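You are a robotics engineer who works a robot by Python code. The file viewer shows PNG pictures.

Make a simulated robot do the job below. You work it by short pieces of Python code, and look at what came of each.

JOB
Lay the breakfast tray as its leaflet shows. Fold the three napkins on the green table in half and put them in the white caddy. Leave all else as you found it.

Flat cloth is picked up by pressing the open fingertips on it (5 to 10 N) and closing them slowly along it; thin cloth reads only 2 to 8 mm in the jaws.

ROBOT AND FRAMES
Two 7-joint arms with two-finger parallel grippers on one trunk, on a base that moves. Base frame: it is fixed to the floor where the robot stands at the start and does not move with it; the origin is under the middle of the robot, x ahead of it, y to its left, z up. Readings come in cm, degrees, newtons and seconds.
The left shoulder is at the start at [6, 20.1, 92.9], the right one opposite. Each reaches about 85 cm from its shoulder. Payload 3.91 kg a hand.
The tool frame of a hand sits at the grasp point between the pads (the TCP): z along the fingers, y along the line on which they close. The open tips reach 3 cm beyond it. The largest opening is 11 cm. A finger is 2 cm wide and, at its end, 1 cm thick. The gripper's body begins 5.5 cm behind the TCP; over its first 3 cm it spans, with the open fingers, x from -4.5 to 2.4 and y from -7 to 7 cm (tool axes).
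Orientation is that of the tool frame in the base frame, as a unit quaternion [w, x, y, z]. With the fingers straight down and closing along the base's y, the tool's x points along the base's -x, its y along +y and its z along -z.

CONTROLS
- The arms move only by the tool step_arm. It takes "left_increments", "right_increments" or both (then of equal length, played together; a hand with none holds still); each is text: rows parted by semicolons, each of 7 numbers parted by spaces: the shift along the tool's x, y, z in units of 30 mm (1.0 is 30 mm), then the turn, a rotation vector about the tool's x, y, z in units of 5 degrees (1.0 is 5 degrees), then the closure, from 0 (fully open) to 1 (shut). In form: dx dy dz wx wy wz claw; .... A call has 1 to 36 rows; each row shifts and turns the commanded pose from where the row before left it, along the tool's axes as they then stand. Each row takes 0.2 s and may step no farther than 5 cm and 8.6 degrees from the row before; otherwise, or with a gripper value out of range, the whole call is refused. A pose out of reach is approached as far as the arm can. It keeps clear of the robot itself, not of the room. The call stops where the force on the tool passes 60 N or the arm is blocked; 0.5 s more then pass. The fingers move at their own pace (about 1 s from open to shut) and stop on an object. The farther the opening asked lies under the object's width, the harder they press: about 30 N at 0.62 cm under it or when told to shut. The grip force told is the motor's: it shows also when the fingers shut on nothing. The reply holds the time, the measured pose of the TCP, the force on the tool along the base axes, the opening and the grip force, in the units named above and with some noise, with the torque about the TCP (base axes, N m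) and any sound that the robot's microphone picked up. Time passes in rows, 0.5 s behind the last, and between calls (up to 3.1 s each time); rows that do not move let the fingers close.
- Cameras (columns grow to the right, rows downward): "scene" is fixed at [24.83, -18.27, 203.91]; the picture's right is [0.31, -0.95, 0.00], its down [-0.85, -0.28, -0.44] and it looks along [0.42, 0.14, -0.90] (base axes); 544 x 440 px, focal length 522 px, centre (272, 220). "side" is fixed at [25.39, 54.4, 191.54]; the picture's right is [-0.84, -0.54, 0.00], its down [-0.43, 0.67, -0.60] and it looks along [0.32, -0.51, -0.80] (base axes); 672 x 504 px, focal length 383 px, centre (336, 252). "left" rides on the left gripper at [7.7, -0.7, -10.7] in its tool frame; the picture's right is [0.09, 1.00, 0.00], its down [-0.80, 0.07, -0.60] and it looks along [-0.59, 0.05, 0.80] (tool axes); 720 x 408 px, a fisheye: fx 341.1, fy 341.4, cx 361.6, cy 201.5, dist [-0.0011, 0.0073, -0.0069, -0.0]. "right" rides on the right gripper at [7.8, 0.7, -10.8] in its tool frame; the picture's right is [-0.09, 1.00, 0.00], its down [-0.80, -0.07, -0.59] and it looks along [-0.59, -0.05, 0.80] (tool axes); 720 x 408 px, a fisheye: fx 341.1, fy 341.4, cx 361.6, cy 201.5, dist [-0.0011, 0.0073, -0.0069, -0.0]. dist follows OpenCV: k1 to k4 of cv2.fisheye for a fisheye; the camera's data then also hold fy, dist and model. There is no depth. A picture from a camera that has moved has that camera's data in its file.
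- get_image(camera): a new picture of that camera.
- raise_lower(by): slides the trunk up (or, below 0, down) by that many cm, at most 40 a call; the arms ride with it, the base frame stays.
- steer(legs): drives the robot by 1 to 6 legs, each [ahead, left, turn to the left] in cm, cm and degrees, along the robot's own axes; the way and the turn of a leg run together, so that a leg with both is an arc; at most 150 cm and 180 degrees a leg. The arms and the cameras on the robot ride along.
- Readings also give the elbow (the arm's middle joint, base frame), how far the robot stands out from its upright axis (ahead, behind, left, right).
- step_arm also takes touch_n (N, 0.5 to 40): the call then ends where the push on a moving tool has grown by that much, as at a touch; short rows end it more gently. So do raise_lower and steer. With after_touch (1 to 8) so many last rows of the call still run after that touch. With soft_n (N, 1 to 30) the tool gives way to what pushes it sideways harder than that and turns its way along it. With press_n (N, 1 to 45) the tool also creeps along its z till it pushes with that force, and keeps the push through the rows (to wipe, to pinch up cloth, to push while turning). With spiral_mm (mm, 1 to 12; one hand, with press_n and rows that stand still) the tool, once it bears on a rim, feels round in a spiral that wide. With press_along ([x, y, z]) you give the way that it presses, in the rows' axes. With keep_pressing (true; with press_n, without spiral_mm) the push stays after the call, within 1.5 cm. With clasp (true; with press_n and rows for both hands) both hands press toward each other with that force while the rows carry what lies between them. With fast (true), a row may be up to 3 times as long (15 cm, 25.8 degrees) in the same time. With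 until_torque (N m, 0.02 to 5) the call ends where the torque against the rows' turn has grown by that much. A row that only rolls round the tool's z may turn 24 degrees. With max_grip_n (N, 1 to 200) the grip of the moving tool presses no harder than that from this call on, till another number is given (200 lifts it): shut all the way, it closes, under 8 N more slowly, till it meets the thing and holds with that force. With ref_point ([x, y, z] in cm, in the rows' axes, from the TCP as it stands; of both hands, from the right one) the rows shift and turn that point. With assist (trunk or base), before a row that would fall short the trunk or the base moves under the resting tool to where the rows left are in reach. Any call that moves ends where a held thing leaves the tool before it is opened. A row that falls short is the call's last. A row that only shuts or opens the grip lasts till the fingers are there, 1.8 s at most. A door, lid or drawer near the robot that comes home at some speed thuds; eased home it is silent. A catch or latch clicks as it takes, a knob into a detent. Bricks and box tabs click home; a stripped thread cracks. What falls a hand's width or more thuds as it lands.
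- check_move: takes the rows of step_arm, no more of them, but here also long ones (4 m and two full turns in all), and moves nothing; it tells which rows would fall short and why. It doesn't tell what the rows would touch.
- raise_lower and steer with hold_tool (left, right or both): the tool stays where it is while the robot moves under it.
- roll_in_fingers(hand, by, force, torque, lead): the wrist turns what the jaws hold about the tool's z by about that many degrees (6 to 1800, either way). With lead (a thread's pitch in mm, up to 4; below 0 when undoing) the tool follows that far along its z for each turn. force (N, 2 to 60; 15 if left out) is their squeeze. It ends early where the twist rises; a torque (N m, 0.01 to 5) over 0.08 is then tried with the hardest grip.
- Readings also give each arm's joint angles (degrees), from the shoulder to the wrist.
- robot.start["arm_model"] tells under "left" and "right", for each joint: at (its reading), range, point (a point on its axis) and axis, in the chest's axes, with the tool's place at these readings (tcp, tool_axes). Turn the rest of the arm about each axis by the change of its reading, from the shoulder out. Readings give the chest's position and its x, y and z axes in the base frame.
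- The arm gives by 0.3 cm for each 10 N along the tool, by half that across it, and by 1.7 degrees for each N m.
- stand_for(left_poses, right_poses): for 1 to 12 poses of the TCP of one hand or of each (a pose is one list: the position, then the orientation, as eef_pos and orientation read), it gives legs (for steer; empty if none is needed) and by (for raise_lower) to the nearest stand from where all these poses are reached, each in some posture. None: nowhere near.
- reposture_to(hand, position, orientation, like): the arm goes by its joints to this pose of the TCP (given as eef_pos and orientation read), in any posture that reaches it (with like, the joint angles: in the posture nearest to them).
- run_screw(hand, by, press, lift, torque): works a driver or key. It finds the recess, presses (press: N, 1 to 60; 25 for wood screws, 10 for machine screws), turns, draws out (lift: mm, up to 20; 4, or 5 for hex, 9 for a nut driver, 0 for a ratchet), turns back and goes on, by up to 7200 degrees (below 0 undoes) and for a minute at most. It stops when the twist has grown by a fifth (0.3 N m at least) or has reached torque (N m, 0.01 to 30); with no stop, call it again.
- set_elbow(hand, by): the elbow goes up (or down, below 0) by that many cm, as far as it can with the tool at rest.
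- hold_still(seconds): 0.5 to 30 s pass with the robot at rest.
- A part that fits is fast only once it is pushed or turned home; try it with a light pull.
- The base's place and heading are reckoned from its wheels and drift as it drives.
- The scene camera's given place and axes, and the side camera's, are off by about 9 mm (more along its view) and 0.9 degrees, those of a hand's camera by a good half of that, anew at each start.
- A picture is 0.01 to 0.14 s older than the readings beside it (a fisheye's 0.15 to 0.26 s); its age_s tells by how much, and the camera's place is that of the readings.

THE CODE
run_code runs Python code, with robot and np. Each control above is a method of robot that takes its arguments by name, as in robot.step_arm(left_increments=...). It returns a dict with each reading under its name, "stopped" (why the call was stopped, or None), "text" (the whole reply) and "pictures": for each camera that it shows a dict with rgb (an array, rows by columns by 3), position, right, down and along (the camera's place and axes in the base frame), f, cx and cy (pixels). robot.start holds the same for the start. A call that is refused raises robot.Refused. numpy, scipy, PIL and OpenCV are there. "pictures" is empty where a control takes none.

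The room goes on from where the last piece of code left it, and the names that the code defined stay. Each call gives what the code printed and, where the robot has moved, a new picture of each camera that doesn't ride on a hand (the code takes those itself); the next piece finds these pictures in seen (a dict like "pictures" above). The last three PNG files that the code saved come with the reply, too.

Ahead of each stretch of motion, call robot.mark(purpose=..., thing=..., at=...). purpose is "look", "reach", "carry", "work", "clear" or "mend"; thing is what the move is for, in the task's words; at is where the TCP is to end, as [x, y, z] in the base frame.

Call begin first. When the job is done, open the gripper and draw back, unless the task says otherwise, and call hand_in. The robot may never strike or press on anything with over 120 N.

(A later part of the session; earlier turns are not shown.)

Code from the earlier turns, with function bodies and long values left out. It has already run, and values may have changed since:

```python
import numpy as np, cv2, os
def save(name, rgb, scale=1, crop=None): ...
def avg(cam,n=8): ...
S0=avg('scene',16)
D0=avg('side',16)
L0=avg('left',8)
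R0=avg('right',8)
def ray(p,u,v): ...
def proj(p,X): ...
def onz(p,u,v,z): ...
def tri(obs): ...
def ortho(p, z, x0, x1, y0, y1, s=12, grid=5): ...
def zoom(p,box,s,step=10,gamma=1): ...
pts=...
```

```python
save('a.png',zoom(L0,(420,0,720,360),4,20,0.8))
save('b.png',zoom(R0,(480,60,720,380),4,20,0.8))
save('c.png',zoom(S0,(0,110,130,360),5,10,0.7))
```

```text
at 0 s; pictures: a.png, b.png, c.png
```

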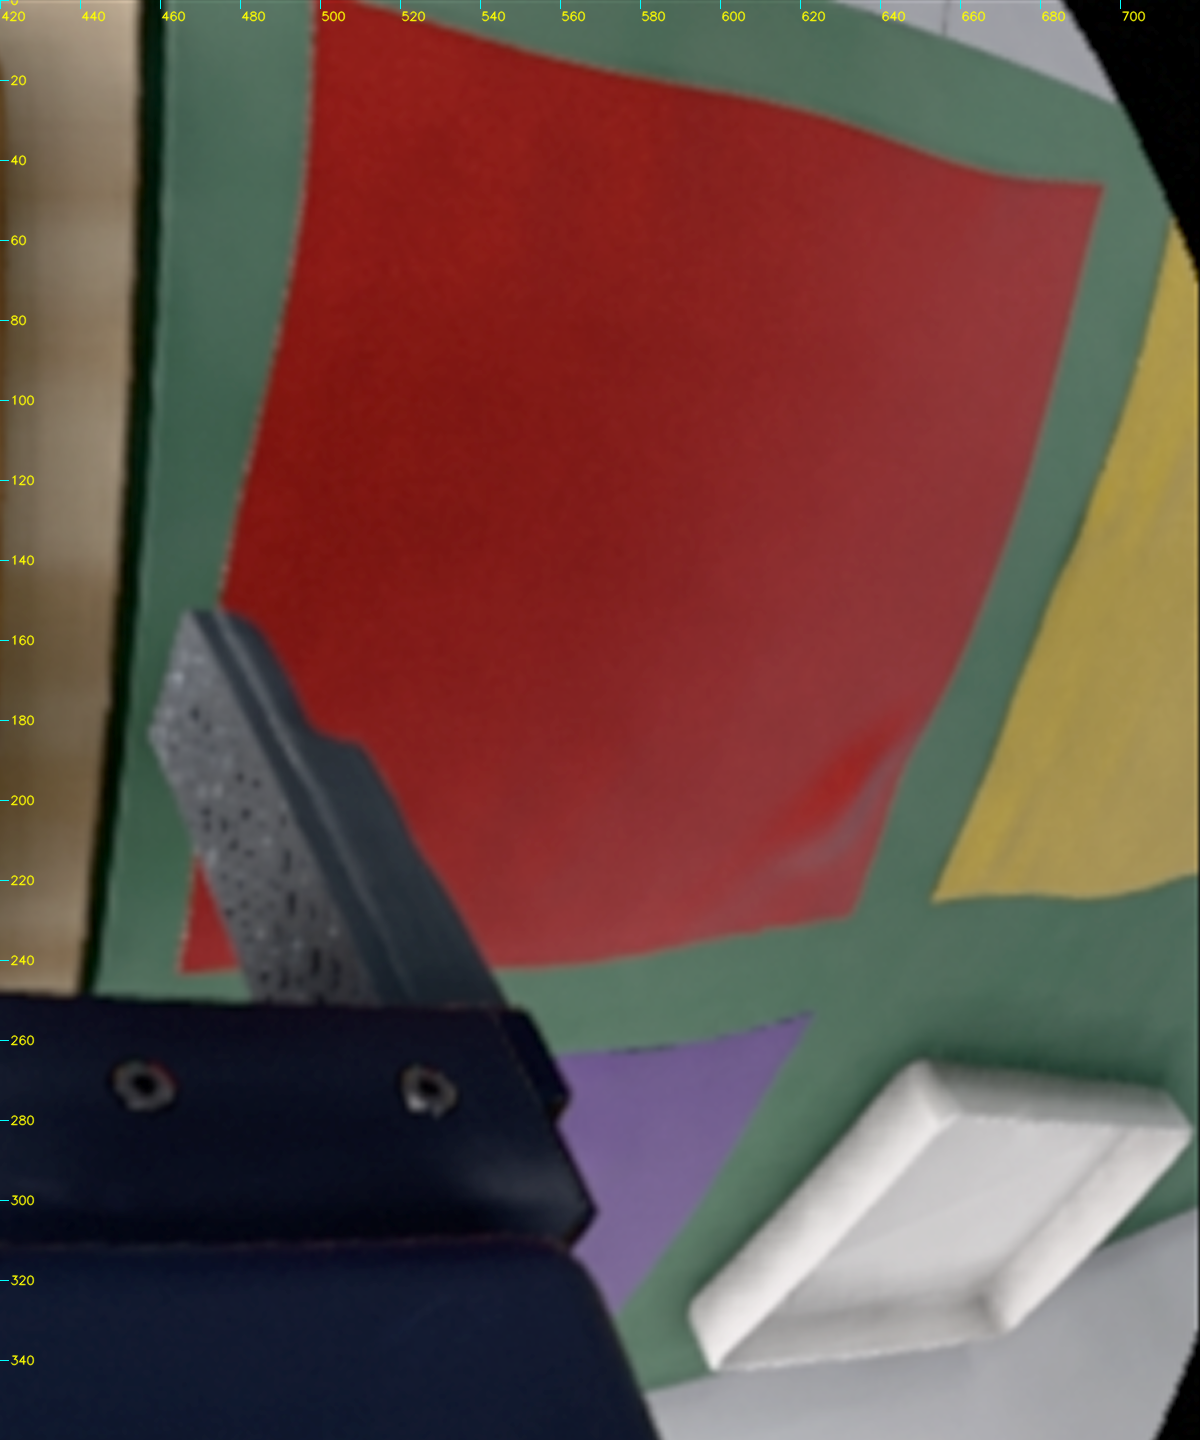

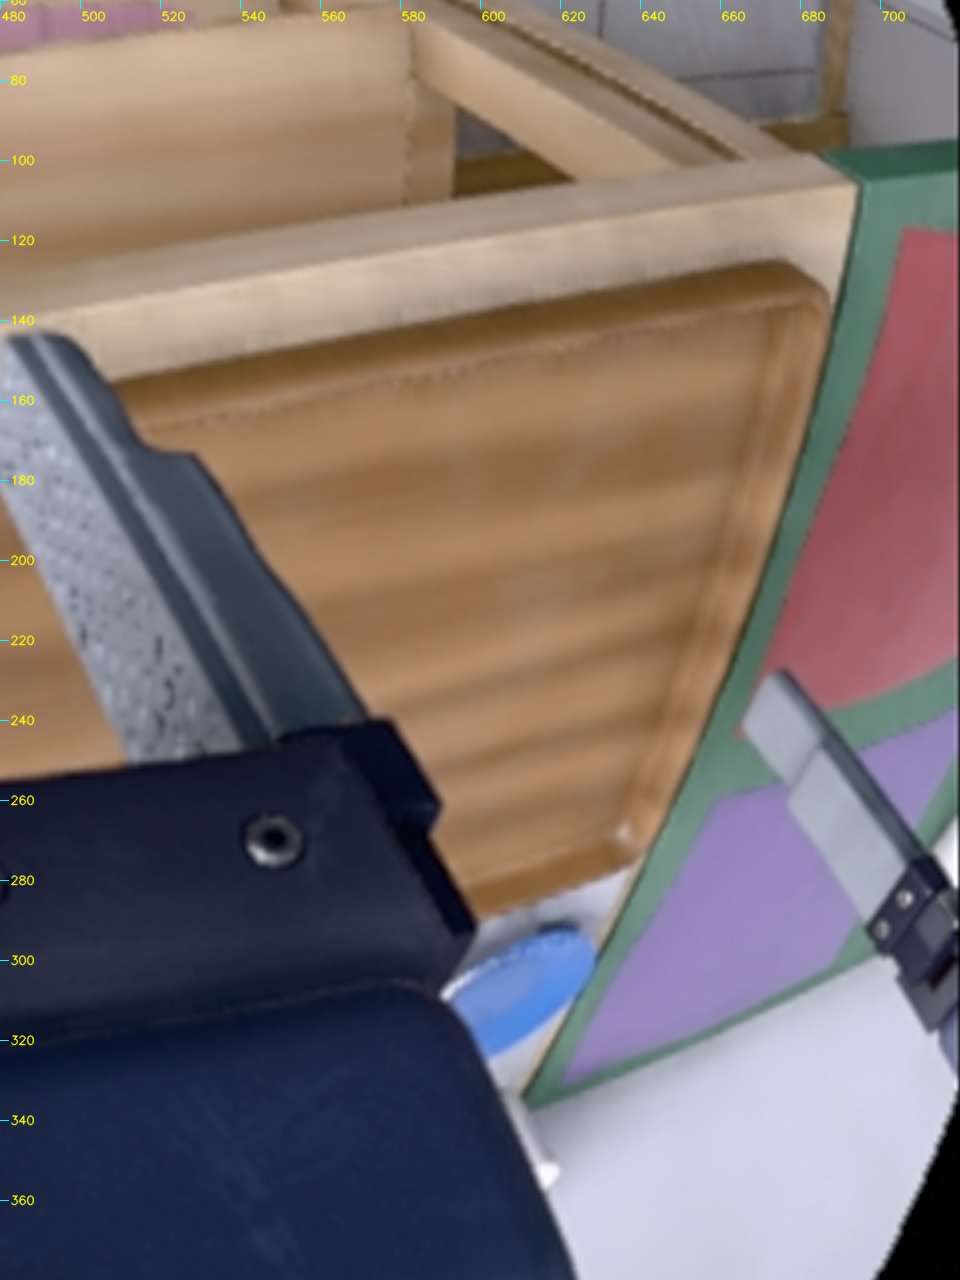

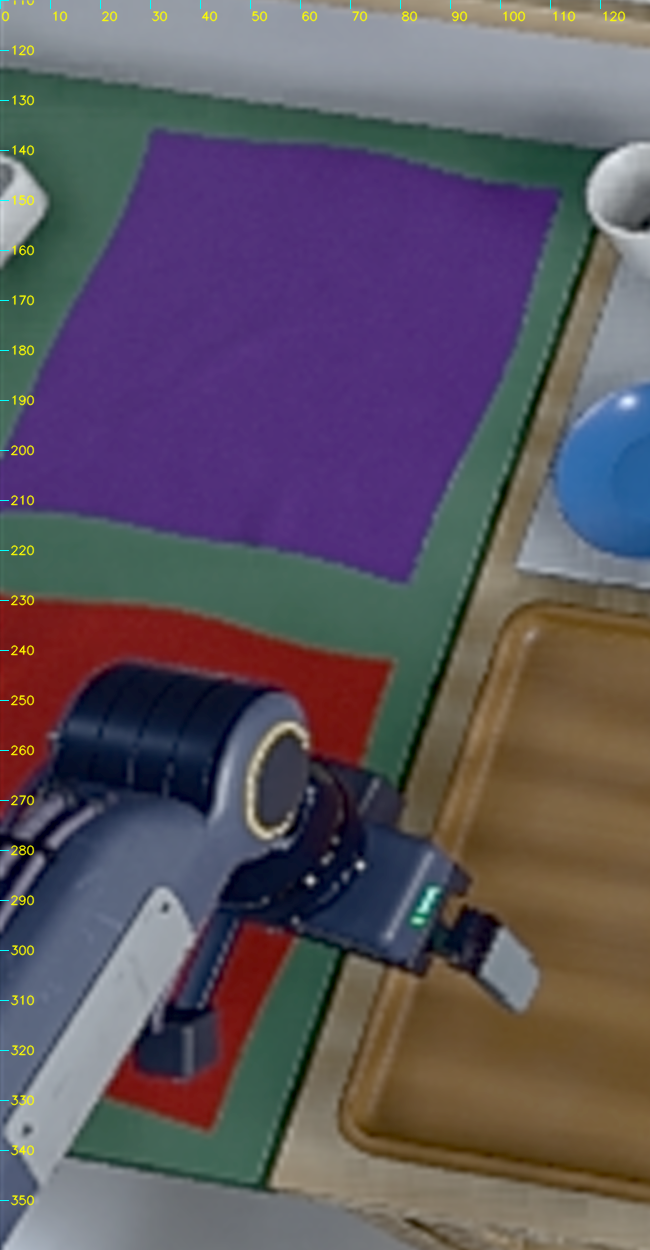

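```python
save('a.png',zoom(L0,(0,60,300,360),4,20,0.8))
save('b.png',zoom(R0,(60,120,440,300),4,20,0.8))
save('c.png',zoom(S0,(300,150,480,440),4,10,0.9))
```

```text
at 0 s; pictures: a.png, b.png, c.png
```

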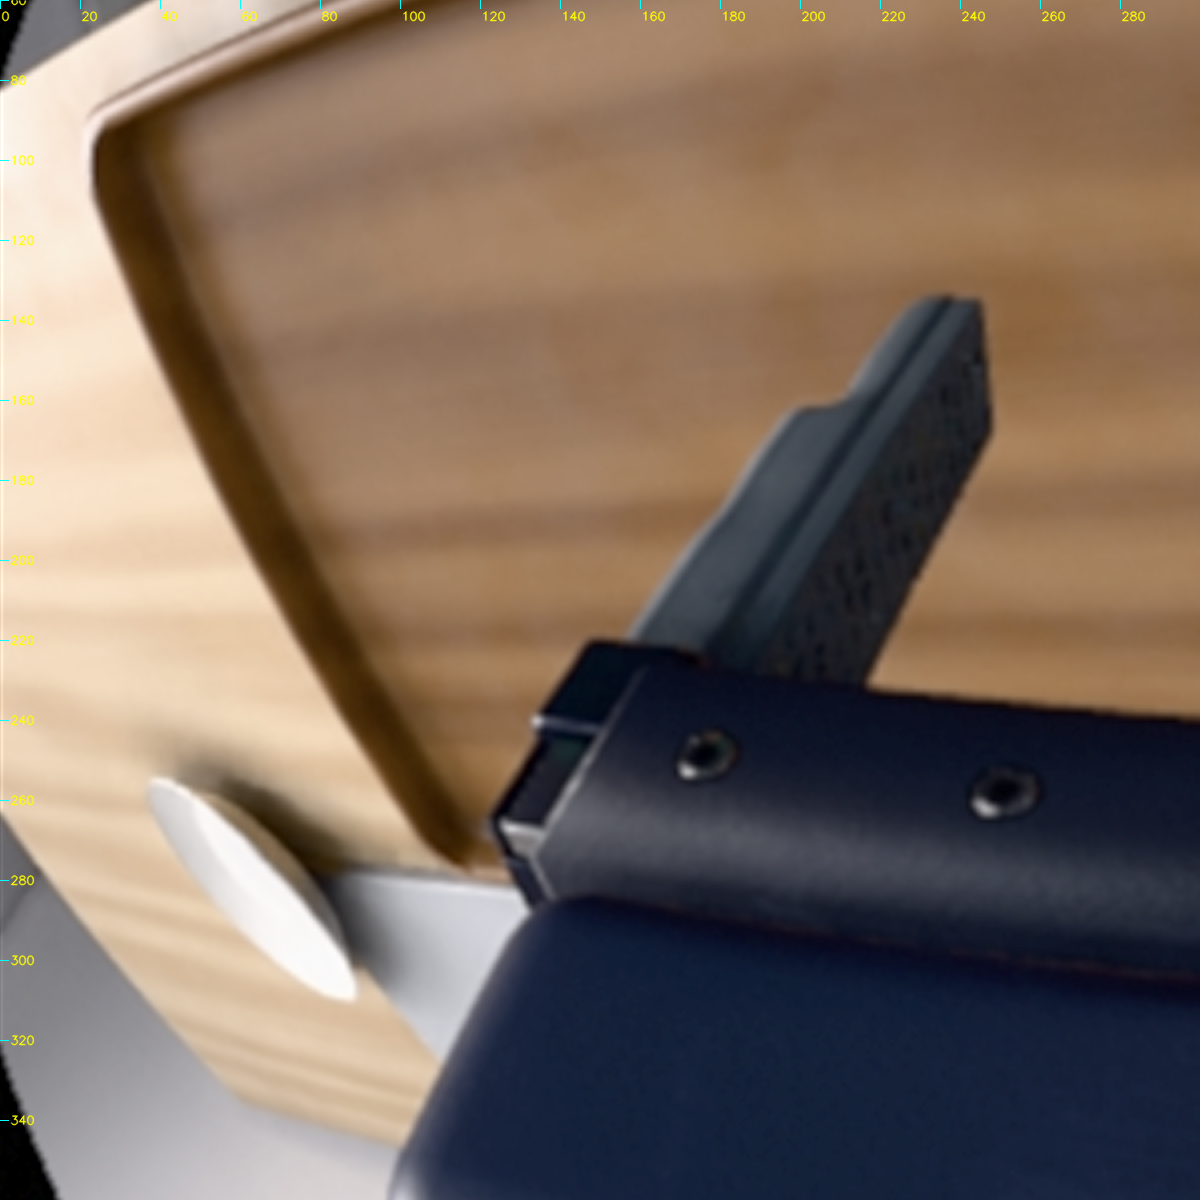

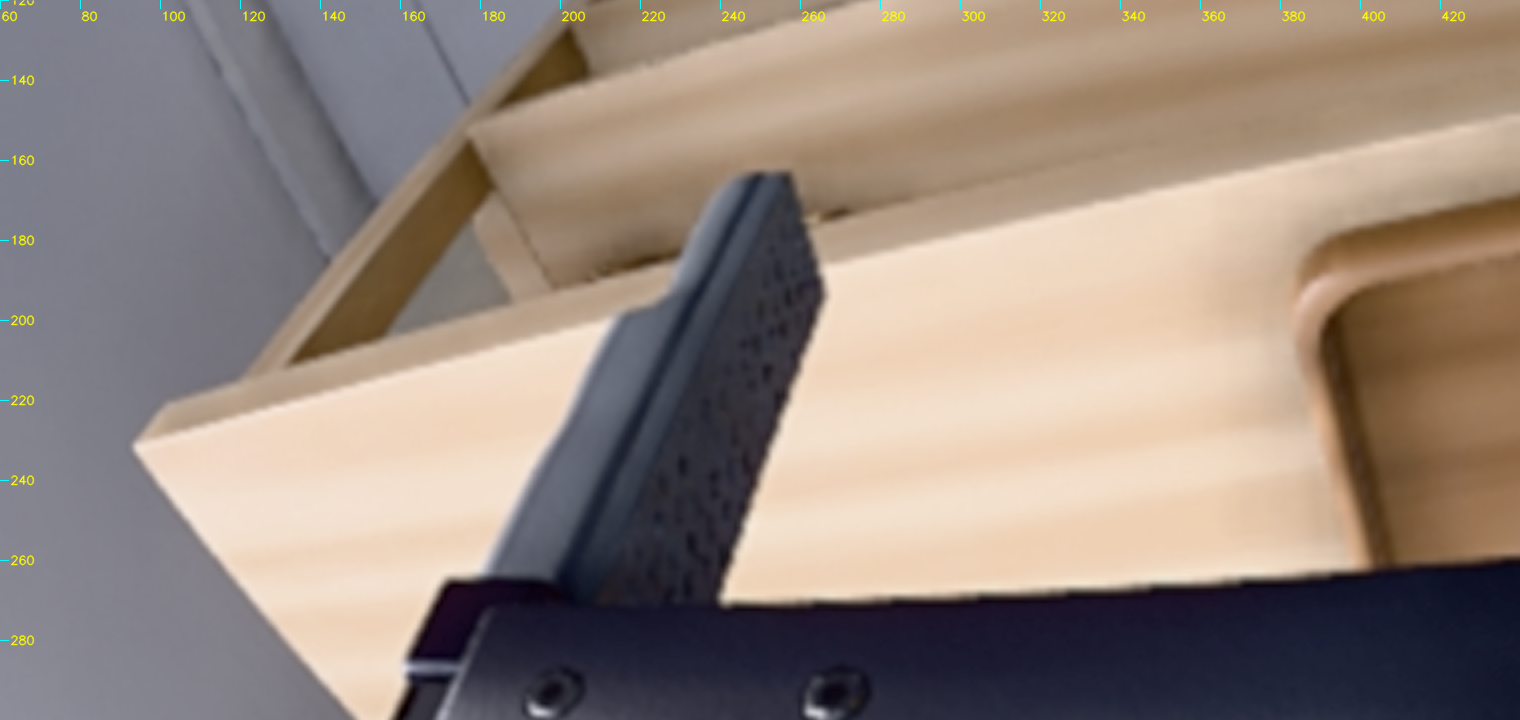

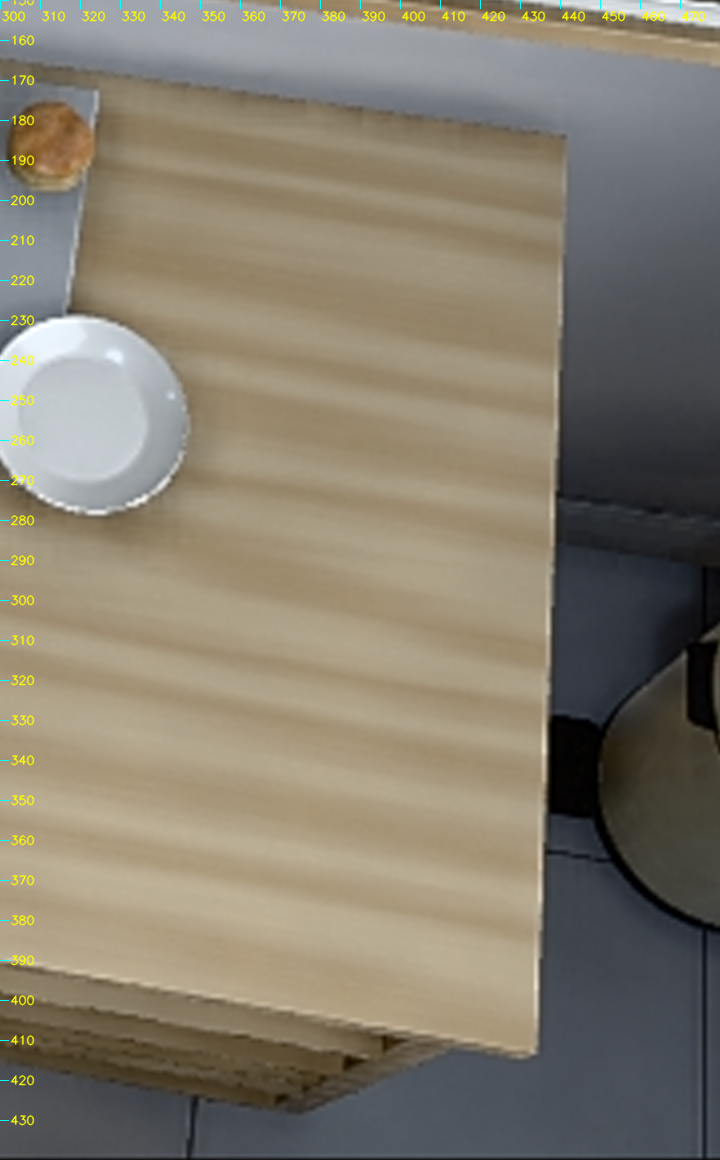

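```python
from scipy.optimize import least_squares
from scipy.spatial.transform import Rotation as Rot
def q2R(q): return Rot.from_quat([q[1],q[2],q[3],q[0]]).as_matrix()
def R2q(R):
    q=Rot.from_matrix(R).as_quat(); return [q[3],q[0],q[1],q[2]]
CAL={c:np.zeros(6) for c in ['scene','side','left','right']}
def corr(p,c):
    # c: shift (cm) and rotation (deg) in camera axes
    R=np.array([p['right'],p['down'],p['along']]).T
    U,_,Vt=np.linalg.svd(R); R=U@Vt
    q=dict(p); q['position']=p['position']+R@c[:3]
    R2=R@Rot.from_rotvec(np.radians(c[3:])).as_matrix()
    q['right'],q['down'],q['along']=R2.T
    return q
RAW={'S':('scene',S0),'D':('side',D0),'L':('left',L0),'R':('right',R0)}
OBS={
'tblFR':('t',{'S':(434.3,413.3),'D':(429.6,230.2),'R':(93.3,231.5)}),
'tblBR':('t',{'S':(441.7,184),'D':(293.5,185.7),'L':(59,335)}),
'matFL':('m',{'S':(103.3,223.7),'D':(230.4,408)}),
'matBR':('m',{'S':(324.6,172.7),'D':(257.5,239.5)}),
'gFR':('g',{'S':(52.5,347.3),'D':(333,473.5),'R':(695.5,105.5)}),
'rFR':('c',{'S':(42.3,336.3),'D':(321.5,482),'R':(705.5,116.5)}),
'rBR':('c',{'S':(78.3,242),'D':(238.8,435.5),'L':(464.7,243.2),'R':(663.8,245)}),
'pFR':('c',{'S':(81.7,226.6),'D':(224.3,431),'R':(659,259.5)}),
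'pBR':('c',{'S':(112,147.8),'D':(153,389.7),'R':(619.5,331.5)}),
'pBL':('c',{'S':(30.2,135.7),'D':(86.5,479.3)}),
'knob':(None,{'S':(253.8,199.3),'D':(262.7,281.7)}),
'sauc1':(None,{'S':(132,205.3),'D':(223.8,378)}),'sauc2':(None,{'S':(176.5,211.5),'D':(246,341.8)}),'sauc3':(None,{'S':(221.5,218.3),'D':(265.8,310.3)}),
'platerim':(None,{'S':(321.7,253.7),'D':(318.5,254.5),'L':(62.5,282.3)}),
'cup1':(None,{'S':(128.8,147.3),'D':(170.5,363)}),'cup2':(None,{'S':(168.5,145.7),'D':(187.5,329.3)}),'cup3':(None,{'S':(203,159.8),'D':(214.8,305.5)}),'bowl':(None,{'S':(240.5,164.5),'D':(231.7,282.3)}),
}
st=robot.start
def toolpt(hand,v,r=st): return np.array(r[hand+'_eef_pos'])+q2R(r[hand+'_orientation'])@np.array(v,float)
KN=[('L',toolpt('left',(1,5.5,3)),(467,152.3)),('L',toolpt('left',(-1,5.5,3)),(457,183)),('L',toolpt('left',(1,-5.5,3)),(245.3,135.3)),('L',toolpt('left',(-1,-5.5,3)),(248.2,167)),
('R',toolpt('right',(1,5.5,3)),(481.5,144.5)),('R',toolpt('right',(1,-5.5,3)),(258,163)),('R',toolpt('right',(-1,-5.5,3)),(266.5,193.5))]
for k,X,uv in KN: print(k,proj(RAW[k][1],X).round(1),uv)
print('S fingertip',proj(S0,toolpt('left',(0,-6,3))),'R sees',proj(R0,toolpt('left',(0,-6,3))),'D right tip',proj(D0,toolpt('right',(0,6,3))),proj(D0,toolpt('left',(0,6,3))))
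```

```text
L [482.  150.3] (467, 152.3)
L [471.3 185.6] (457, 183)
L [243.5 131.2] (245.3, 135.3)
L [247.2 168.8] (248.2, 167)
R [478.7 131.8] (481.5, 144.5)
R [243.9 150.2] (258, 163)
R [254.2 185. ] (266.5, 193.5)
S fingertip [ 91.99115878 309.15827229] R sees [675.71669526 233.37412639] D right tip [417.69034475 334.21951996] [298.32467379 438.67078546]
at 0 s; pictures: none, as the robot has not moved
```

```python
names=list(OBS)
X0={k:tri([(RAW[c][1],*uv) for c,uv in o[1].items()])[0] for k,o in OBS.items()}
FK=[('L','left',(1,1),(467,152.3)),('L','left',(-1,1),(457,183)),('L','left',(1,-1),(245.3,135.3)),('L','left',(-1,-1),(248.2,167)),
('R','right',(1,1),(481.5,144.5)),('R','right',(-1,1),(477.5,177)),('R','right',(1,-1),(258,163)),('R','right',(-1,-1),(266.5,193.5))]
def res(x):
    cs={k:corr(RAW[k][1],x[6*i:6*i+6]) for i,k in enumerate('SDLR')}
    zt,zg,a,b,c=x[24:29]; r=[]
    for i,k in enumerate('SDLR'):
        sp=np.array([.5,.5,.9,.55,.55,.55])*(1 if i<2 else .6)
        r+=list(x[6*i:6*i+6]/sp)
    r+=[(a-.95)/.1,(b-5.5)/.1,(c-3)/.1,(zg-zt)/.5]
    for j,n in enumerate(names):
        X=x[29+3*j:32+3*j]; t,o=OBS[n]
        for k,uv in o.items(): r+=list((proj(cs[k],X)-uv)/(0.5 if k in 'SD' else .8))
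        if t: r.append((X[2]-{'t':zt,'m':zt+.2,'g':zg,'c':zg+.15}[t])/.08)
    for k,h,s,uv in FK: r+=list((proj(cs[k],toolpt(h,(a*s[0],b*s[1],c)))-uv)/1.2)
    r+=list((proj(cs['R'],toolpt('left',(0,-6.2,3)))-(670.5,234.5))/2.5)
    r+=list((proj(cs['D'],toolpt('right',(0,6.2,3)))-(418,335.3))/1)
    return np.array(r)
x0=np.concatenate([np.zeros(24),[75,75,.95,5.5,3]]+[X0[n] for n in names])
sol=least_squares(res,x0); x=sol.x
print(sol.cost,len(sol.fun)-len(x)); print(x[:24].reshape(4,6).round(2),x[24:29].round(2))
cov=np.linalg.inv(sol.jac.T@sol.jac); sd=np.sqrt(np.diag(cov)); print(sd[24:29].round(2))
for j,n in enumerate(names): print(n,x[29+3*j:32+3*j].round(1),sd[29+3*j:32+3*j].round(2))
print(sol.fun.round(1))
for i,k in enumerate('SDLR'): CAL[RAW[k][0]]=x[6*i:6*i+6].copy()
S=corr(S0,CAL['scene']); D=corr(D0,CAL['side']); L=corr(L0,CAL['left']); Rr=corr(R0,CAL['right'])
save('a.png',ortho(S,x[24],25,115,-55,75,10))
save('b.png',ortho(L,x[24],20,110,-20,130,9))
```

```text
20.36520382950557 66
[[-0.56 -0.24  0.81 -0.33 -0.79  0.44]
 [-0.21 -0.35 -0.64 -0.22 -0.18 -0.35]
 [ 0.34  0.11 -1.05  0.    0.1  -0.16]
 [-0.33 -0.44 -0.73 -0.02 -0.32  0.28]] [77.21 77.1   0.92  5.44  2.99]
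[0.31 0.29 0.03 0.06 0.09]
tblFR [ 47.3 -46.9  77.2] [0.26 0.4  0.31]
tblBR [106.9 -37.7  77.2] [0.56 0.4  0.32]
matFL [67.1 45.9 77.4] [0.31 0.22 0.31]
matBR [100.5  -6.1  77.4] [0.5  0.26 0.32]
gFR [33.5 43.4 77.1] [0.17 0.22 0.29]
rFR [35.  46.8 77.3] [0.18 0.23 0.29]
rBR [60.3 50.1 77.3] [0.27 0.21 0.3 ]
pFR [64.5 51.3 77.2] [0.3  0.24 0.3 ]
pBR [89.9 54.5 77.3] [0.44 0.27 0.3 ]
pBL [86.4 79.4 77.3] [0.46 0.38 0.3 ]
knob [84.6  9.2 81.3] [0.41 0.2  0.45]
sauc1 [74.2 40.6 78.4] [0.36 0.22 0.44]
sauc2 [76.1 28.3 78.6] [0.37 0.19 0.44]
sauc3 [78.1 16.2 78.4] [0.38 0.18 0.46]
platerim [ 76.2 -12.   79.1] [0.34 0.25 0.33]
cup1 [88.  46.4 83.9] [0.44 0.25 0.42]
cup2 [91.7 36.2 84. ] [0.45 0.22 0.42]
cup3 [90.4 25.6 84. ] [0.44 0.2  0.43]
bowl [92.6 15.7 83. ] [0.46 0.2  0.44]
[-1.1 -0.5  0.9 -0.6 -1.4  0.8 -0.4 -0.7 -0.7 -0.4 -0.3 -0.6  1.1  0.4
 -1.9  0.   0.3 -0.5 -1.1 -1.5 -1.3 -0.1 -1.   0.9 -0.3 -0.6 -0.1 -0.2
 -0.4 -0.1  0.3 -0.5 -0.3  0.2 -0.3  0.1  0.1  0.5  0.1  0.4  0.6 -0.1
  0.8  0.2 -0.3  0.7  0.3  0.3 -0.4  0.3  0.7  0.1 -1.1 -0.7  0.4 -1.1
  0.  -0.5 -0.3 -0.1  0.7 -0.6 -0.2  0.1  0.1 -0.   0.2 -0.1 -0.2  0.2
 -0.1 -0.3 -0.1  0.1  0.2 -0.5  0.7 -0.2 -0.2 -0.3  0.8 -0.2  0.6  0.2
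 -0.3  0.5 -0.3 -0.3  0.3  0.1 -0.1  0.1  0.1  0.   0.1 -0.3  0.3  0.3
  0.1 -0.3  0.3  0.2  0.1 -0.5  0.5  0.4  0.1 -0.6  0.6  0.5 -0.  -0.7
  0.2  0.3 -0.4 -0.4 -0.1  0.4 -0.3 -0.3 -0.1  0.6 -0.5 -0.4 -0.   0.2
 -0.2 -0.2 -0.1  0.7 -0.7 -0.6 -0.3  0.2  0.8  0.3 -0.2 -0.4 -0.1  0.2
 -0.4  0.2  0.2 -0.1 -0.1 -0.3  0.2 -0.3  1.2  0.4  0.3 -0.7]
at 0 s; pictures: a.png, b.png
```

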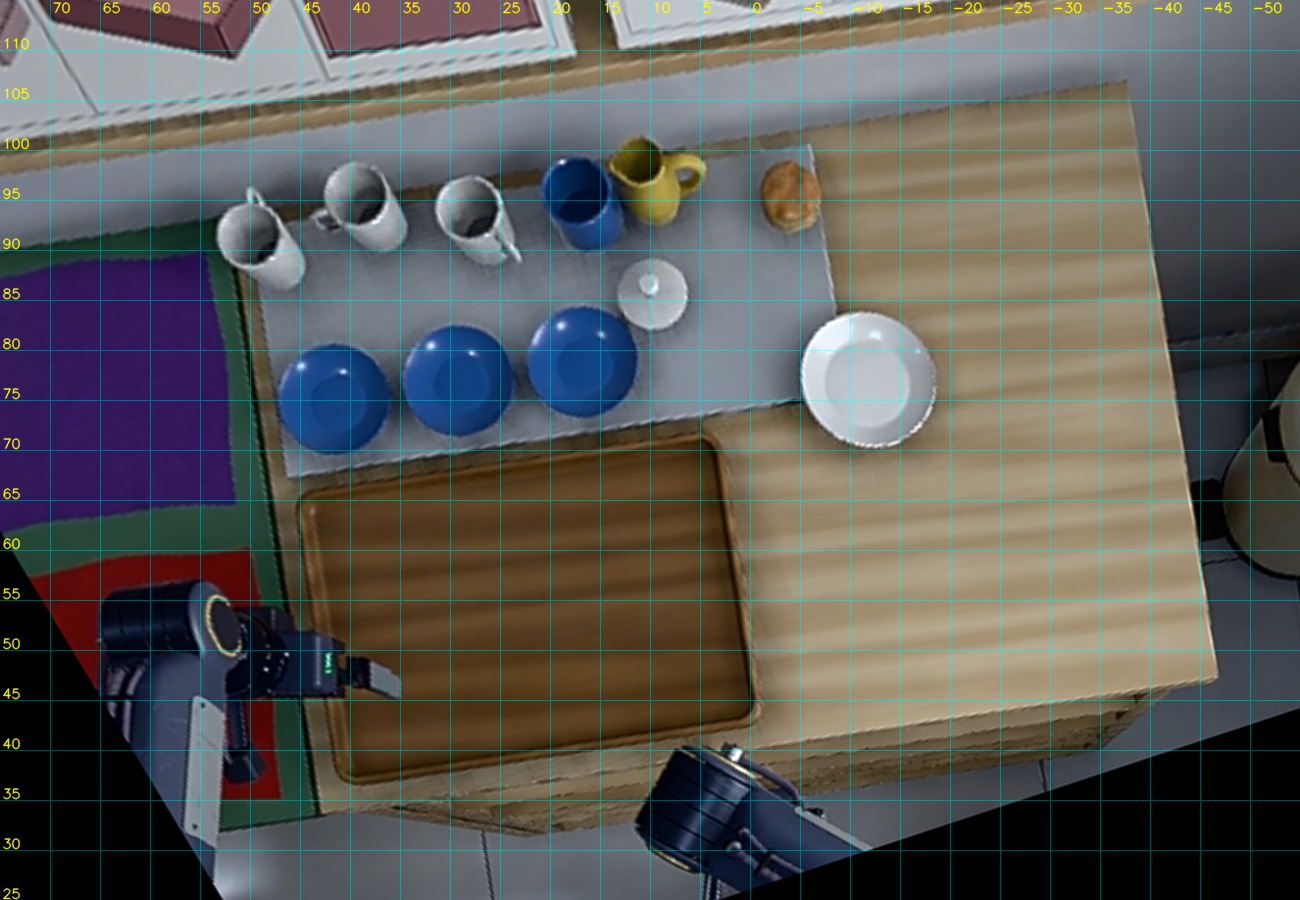

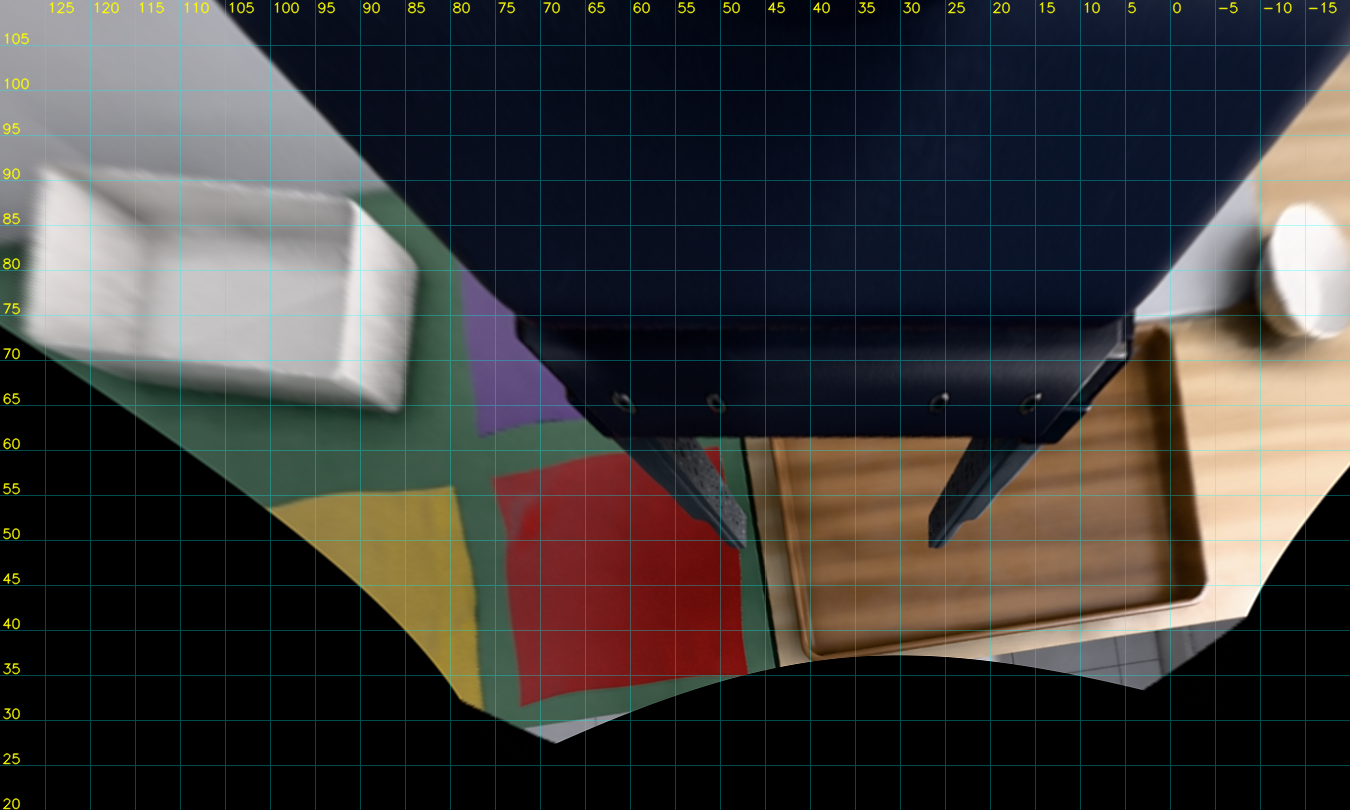

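```python
save('a.png',zoom(D0,(340,160,672,504),4,20,0.55))
save('b.png',zoom(D0,(0,0,360,400),3.2,20,0.8))
save('c.png',zoom(S0,(20,60,544,200),3,20,0.8))
```

```text
at 0 s; pictures: a.png, b.png, c.png
```

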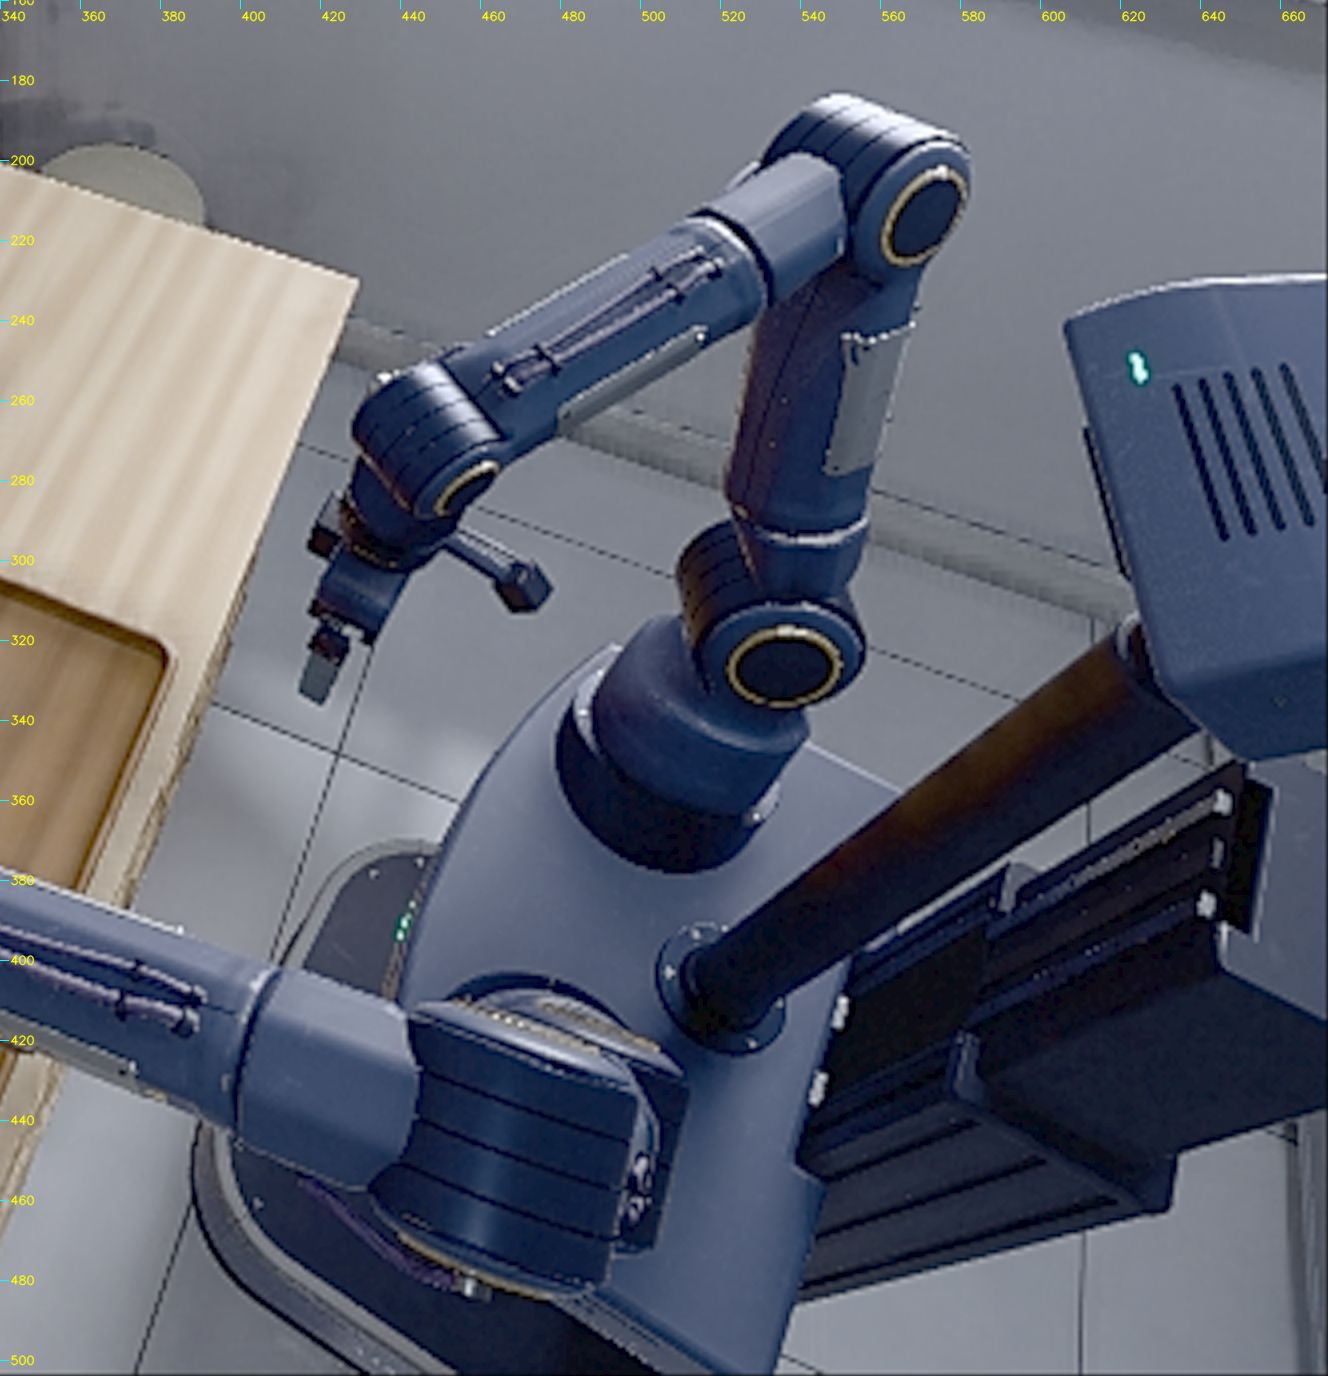

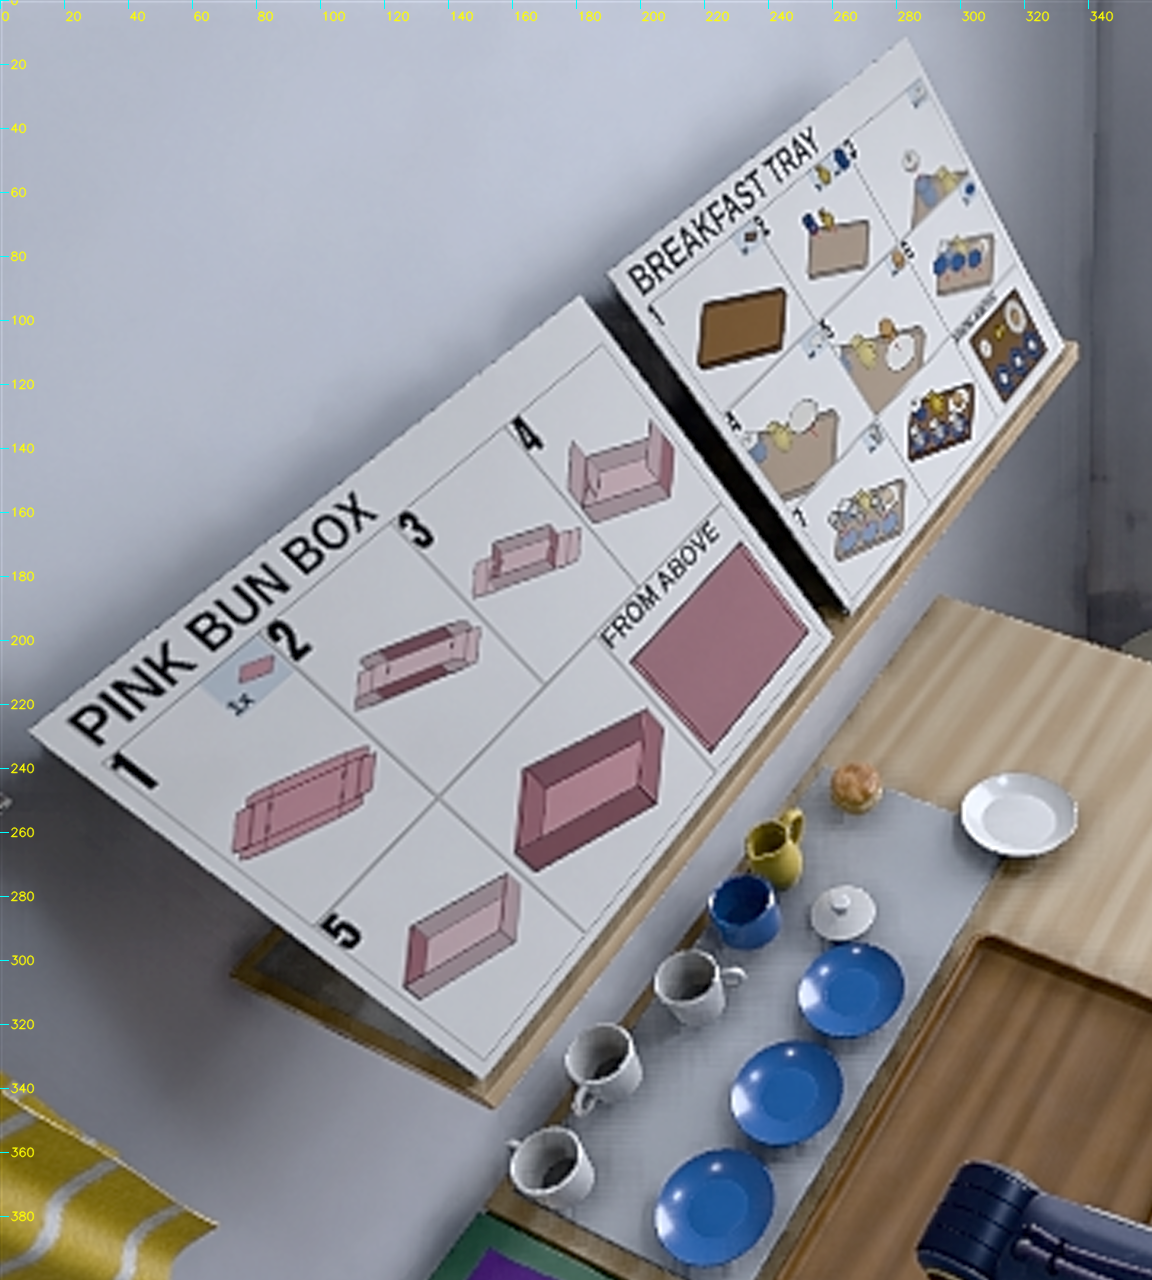

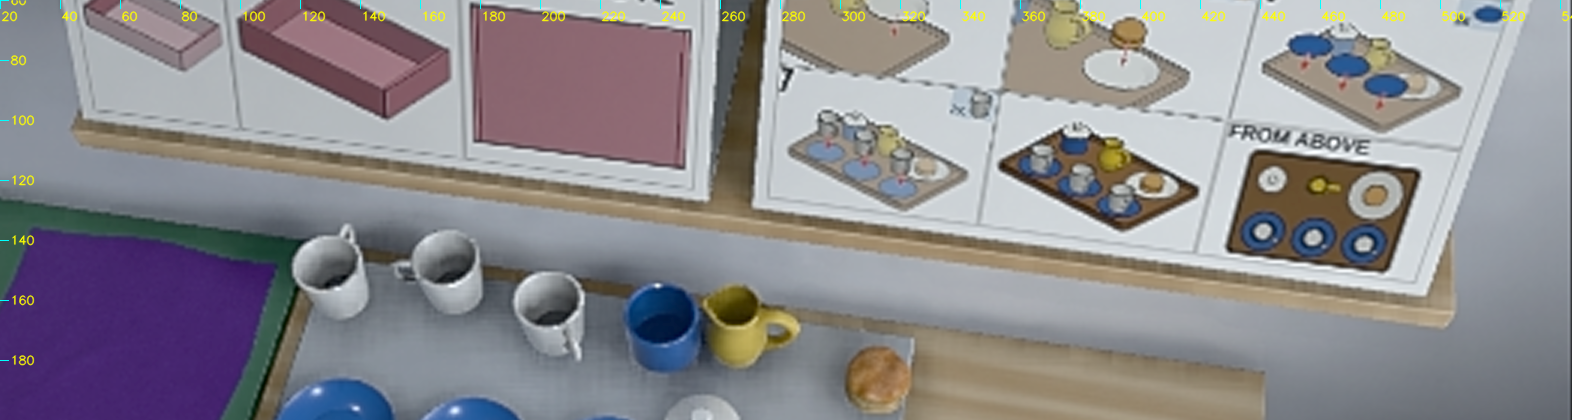

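```python
TH=np.arctan2(47.3-33.5,43.4+46.9); print(np.degrees(TH), np.degrees(np.arctan2(-37.7+46.9,106.9-47.3)))
TH=np.radians(8.72)
RT=Rot.from_euler('z',TH).as_matrix()
def toT(X): return np.asarray(X,float)@RT
def toB(X): return np.asarray(X,float)@RT.T
def camT(p):
    q=dict(p)
    for k in ['position','right','down','along']: q[k]=toT(p[k])
    return q
ST,DT,LT,RrT=map(camT,(S,D,L,Rr))
for n,a,b in [('ledgeL top',(44.3,103.5),(153,343.5)),('ledgeR top',(504,163.5),(337,107.5)),('leafR',(495.5,158.5),(333,108)),('leafL',(47.5,99.5),(150.5,337)),('mid1',(256,126.5),(260,199.5)),('mid2',(270.7,129),(265,192))]:
    X,e=tri([(ST,*a),(DT,*b)]); print(n,X.round(1),e)
for z in (5,15,25,30):
    print(z,[onz(D,u,v,z).round(1)[:2] for u,v in [(388,455),(390,440),(408,400),(420,378),(440,370),(400,482),(430,503)]])
print('chest',[onz(D,u,v,z).round(1) for z in (70,75,80) for u,v in [(440,410),(450,370),(465,345),(492,321)]])
print('shelf', [onz(RrT,u,v,z).round(1) for z in (55,60,65) for u,v in [(177,153),(583,62)]])
save('a.png',ortho(ST,77.2,35,105,-60,70,11))
save('b.png',ortho(DT,77.2,35,105,-60,70,11))
```

```text
8.688938032380769 8.77505574447967
ledgeL top [ 80.1  36.5 119.4] [np.float64(0.1), np.float64(0.1)]
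ledgeR top [ 79.9 -53.8 119.8] [np.float64(0.05), np.float64(0.05)]
leafR [ 80.5 -52.1 120.4] [np.float64(0.05), np.float64(0.05)]
leafL [ 80.9  35.8 120.1] [np.float64(0.06), np.float64(0.06)]
mid1 [ 80.9  -6.8 119.9] [np.float64(0.01), np.float64(0.01)]
mid2 [ 81.   -9.7 119.9] [np.float64(0.16), np.float64(0.16)]
5 [array([22.2, 17.6]), array([24.3, 11.8]), array([25.3, -8.2]), array([ 25.1, -20.8]), array([ 18.4, -29.8]), array([13.1, 23.8]), array([-0.7, 23.7])]
15 [array([22.3, 19.5]), array([24.3, 14.1]), array([25.3, -4.8]), array([ 25.1, -16.8]), array([ 18.8, -25.3]), array([13.7, 25.4]), array([ 0.7, 25.4])]
25 [array([22.5, 21.5]), array([24.4, 16.4]), array([25.3, -1.5]), array([ 25.1, -12.8]), array([ 19.2, -20.8]), array([14.4, 27.1]), array([ 2.1, 27. ])]
30 [array([22.6, 22.5]), array([24.4, 17.5]), array([25.3,  0.2]), array([ 25.1, -10.7]), array([ 19.4, -18.6]), array([14.7, 27.9]), array([ 2.8, 27.9])]
chest [array([15.9, 11. , 70. ]), array([18.2, -2.3, 70. ]), array([ 17.3, -13.1,  70. ]), array([ 12.7, -26.7,  70. ]), array([16.2, 12.7, 75. ]), array([18.5,  0. , 75. ]), array([ 17.6, -10.3,  75. ]), array([ 13.2, -23.4,  75. ]), array([16.6, 14.5, 80. ]), array([18.8,  2.4, 80. ]), array([18. , -7.5, 80. ]), array([ 13.7, -20.1,  80. ])]
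shelf [array([ 39.9, -46.6,  55. ]), array([40.1, 31.1, 55. ]), array([ 38.3, -42.7,  60. ]), array([38.4, 27.7, 60. ]), array([ 36.6, -38.8,  65. ]), array([36.7, 24.4, 65. ])]
at 0 s; pictures: a.png, b.png
```

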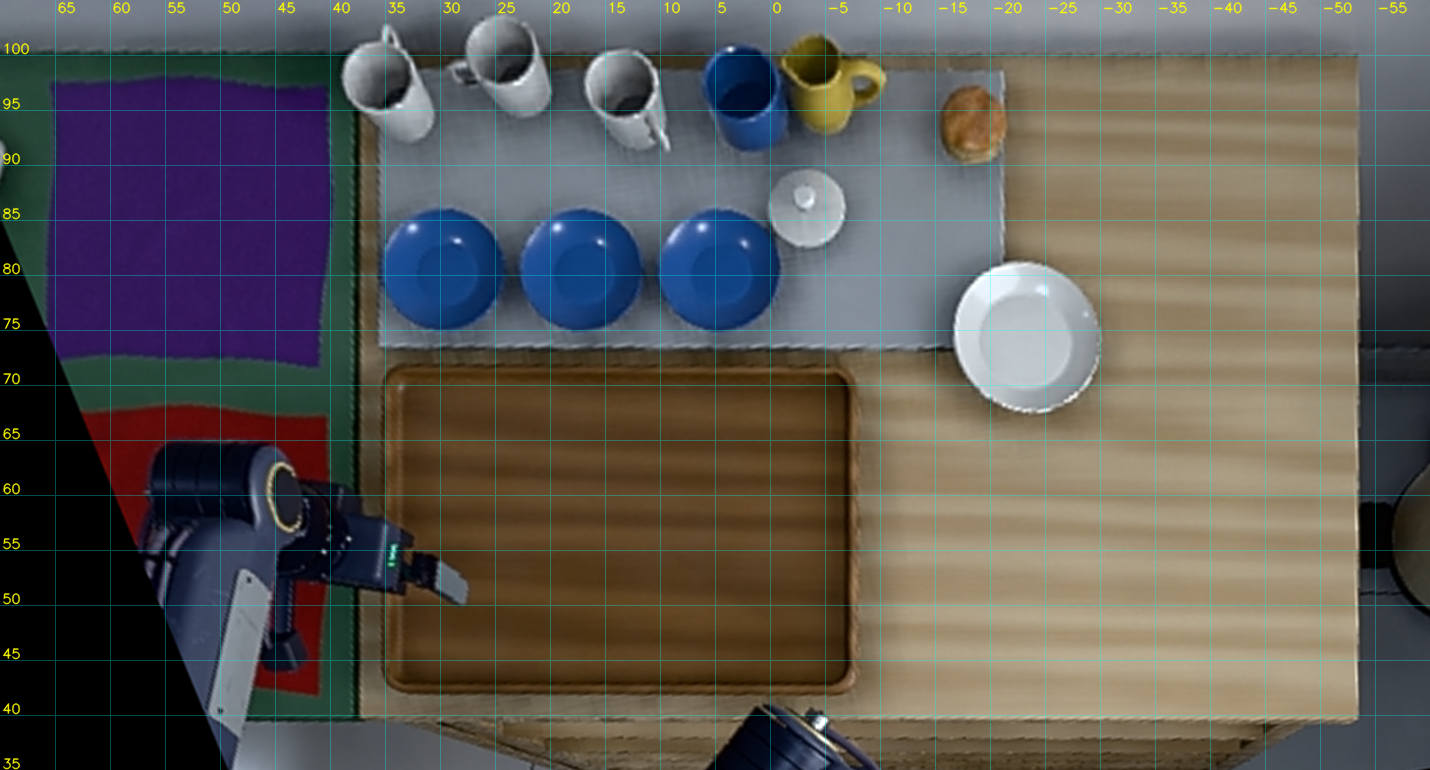

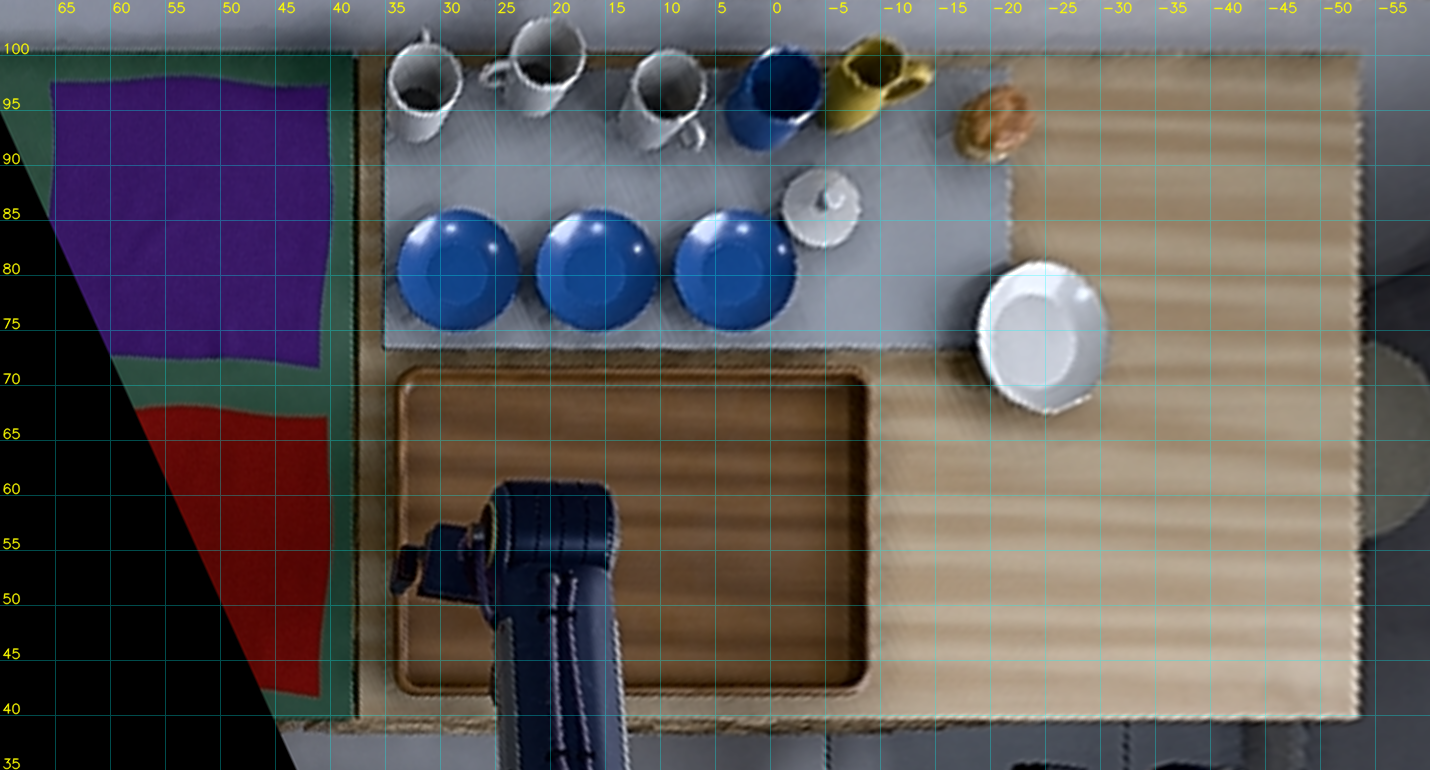

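```python
# leaflet plane
A_,_=tri([(ST,495.5,158.5),(DT,333,108)]); B_,_=tri([(ST,270.7,129),(DT,265,192)])
C_,e=tri([(ST,454.5,0.5),(DT,236.5+ (521/6-56.5)*0,0)]) if False else (None,None)
for n,a,b in [('lid3',(491.5,29),(284.8,50.5)),('n4',(286.5,37.5),(229,132)),('n6',(444.5,56),(283.5,78.5)),('bun5',(396.5,71),(277.5,102.7)),('tray1R',(359.5,19),(245.3,90.5))]:
    X,e=tri([(ST,*a),(DT,*b)]); print(n,X.round(1),e)
```

```text
lid3 [ 91.9 -44.6 139.7] [np.float64(0.05), np.float64(0.05)]
n4 [ 89.5 -11.3 135.2] [np.float64(0.06), np.float64(0.06)]
n6 [ 89.5 -38.4 135.2] [np.float64(0.04), np.float64(0.04)]
bun5 [ 87.6 -31.  132.4] [np.float64(0.07), np.float64(0.07)]
tray1R [ 91.6 -23.3 139.1] [np.float64(0.06), np.float64(0.06)]
at 0 s; pictures: none, as the robot has not moved
```

```python
o=np.array([80.7,0,120.1]); up=np.array([np.cos(np.radians(60)),0,np.sin(np.radians(60))])
def leaf(p,v0,v1,h0,h1,s,interp=cv2.INTER_LANCZOS4):
    vs=v0-(np.arange(int((v0-v1)*s))+.5)/s; hs=h1-(np.arange(int((h1-h0)*s))+.5)/s
    H,V=np.meshgrid(hs,vs,indexing='ij')
    X=o+H[...,None]*up+V[...,None]*np.array([0,1,0])
    uv=proj(p,X).astype(np.float32)
    return cv2.remap(p['rgb'],uv[...,0],uv[...,1],interp)
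S0=avg('scene',40); ST=camT(corr(S0,CAL['scene']))
a=leaf(ST,-38,-52,0,10,90); save('a.png',a)
save('b.png',leaf(ST,-9,-38,0,10,50))
save('c.png',leaf(DT,-9,-53,0,33,30))
```

```text
at 0 s; pictures: a.png, b.png, c.png
```

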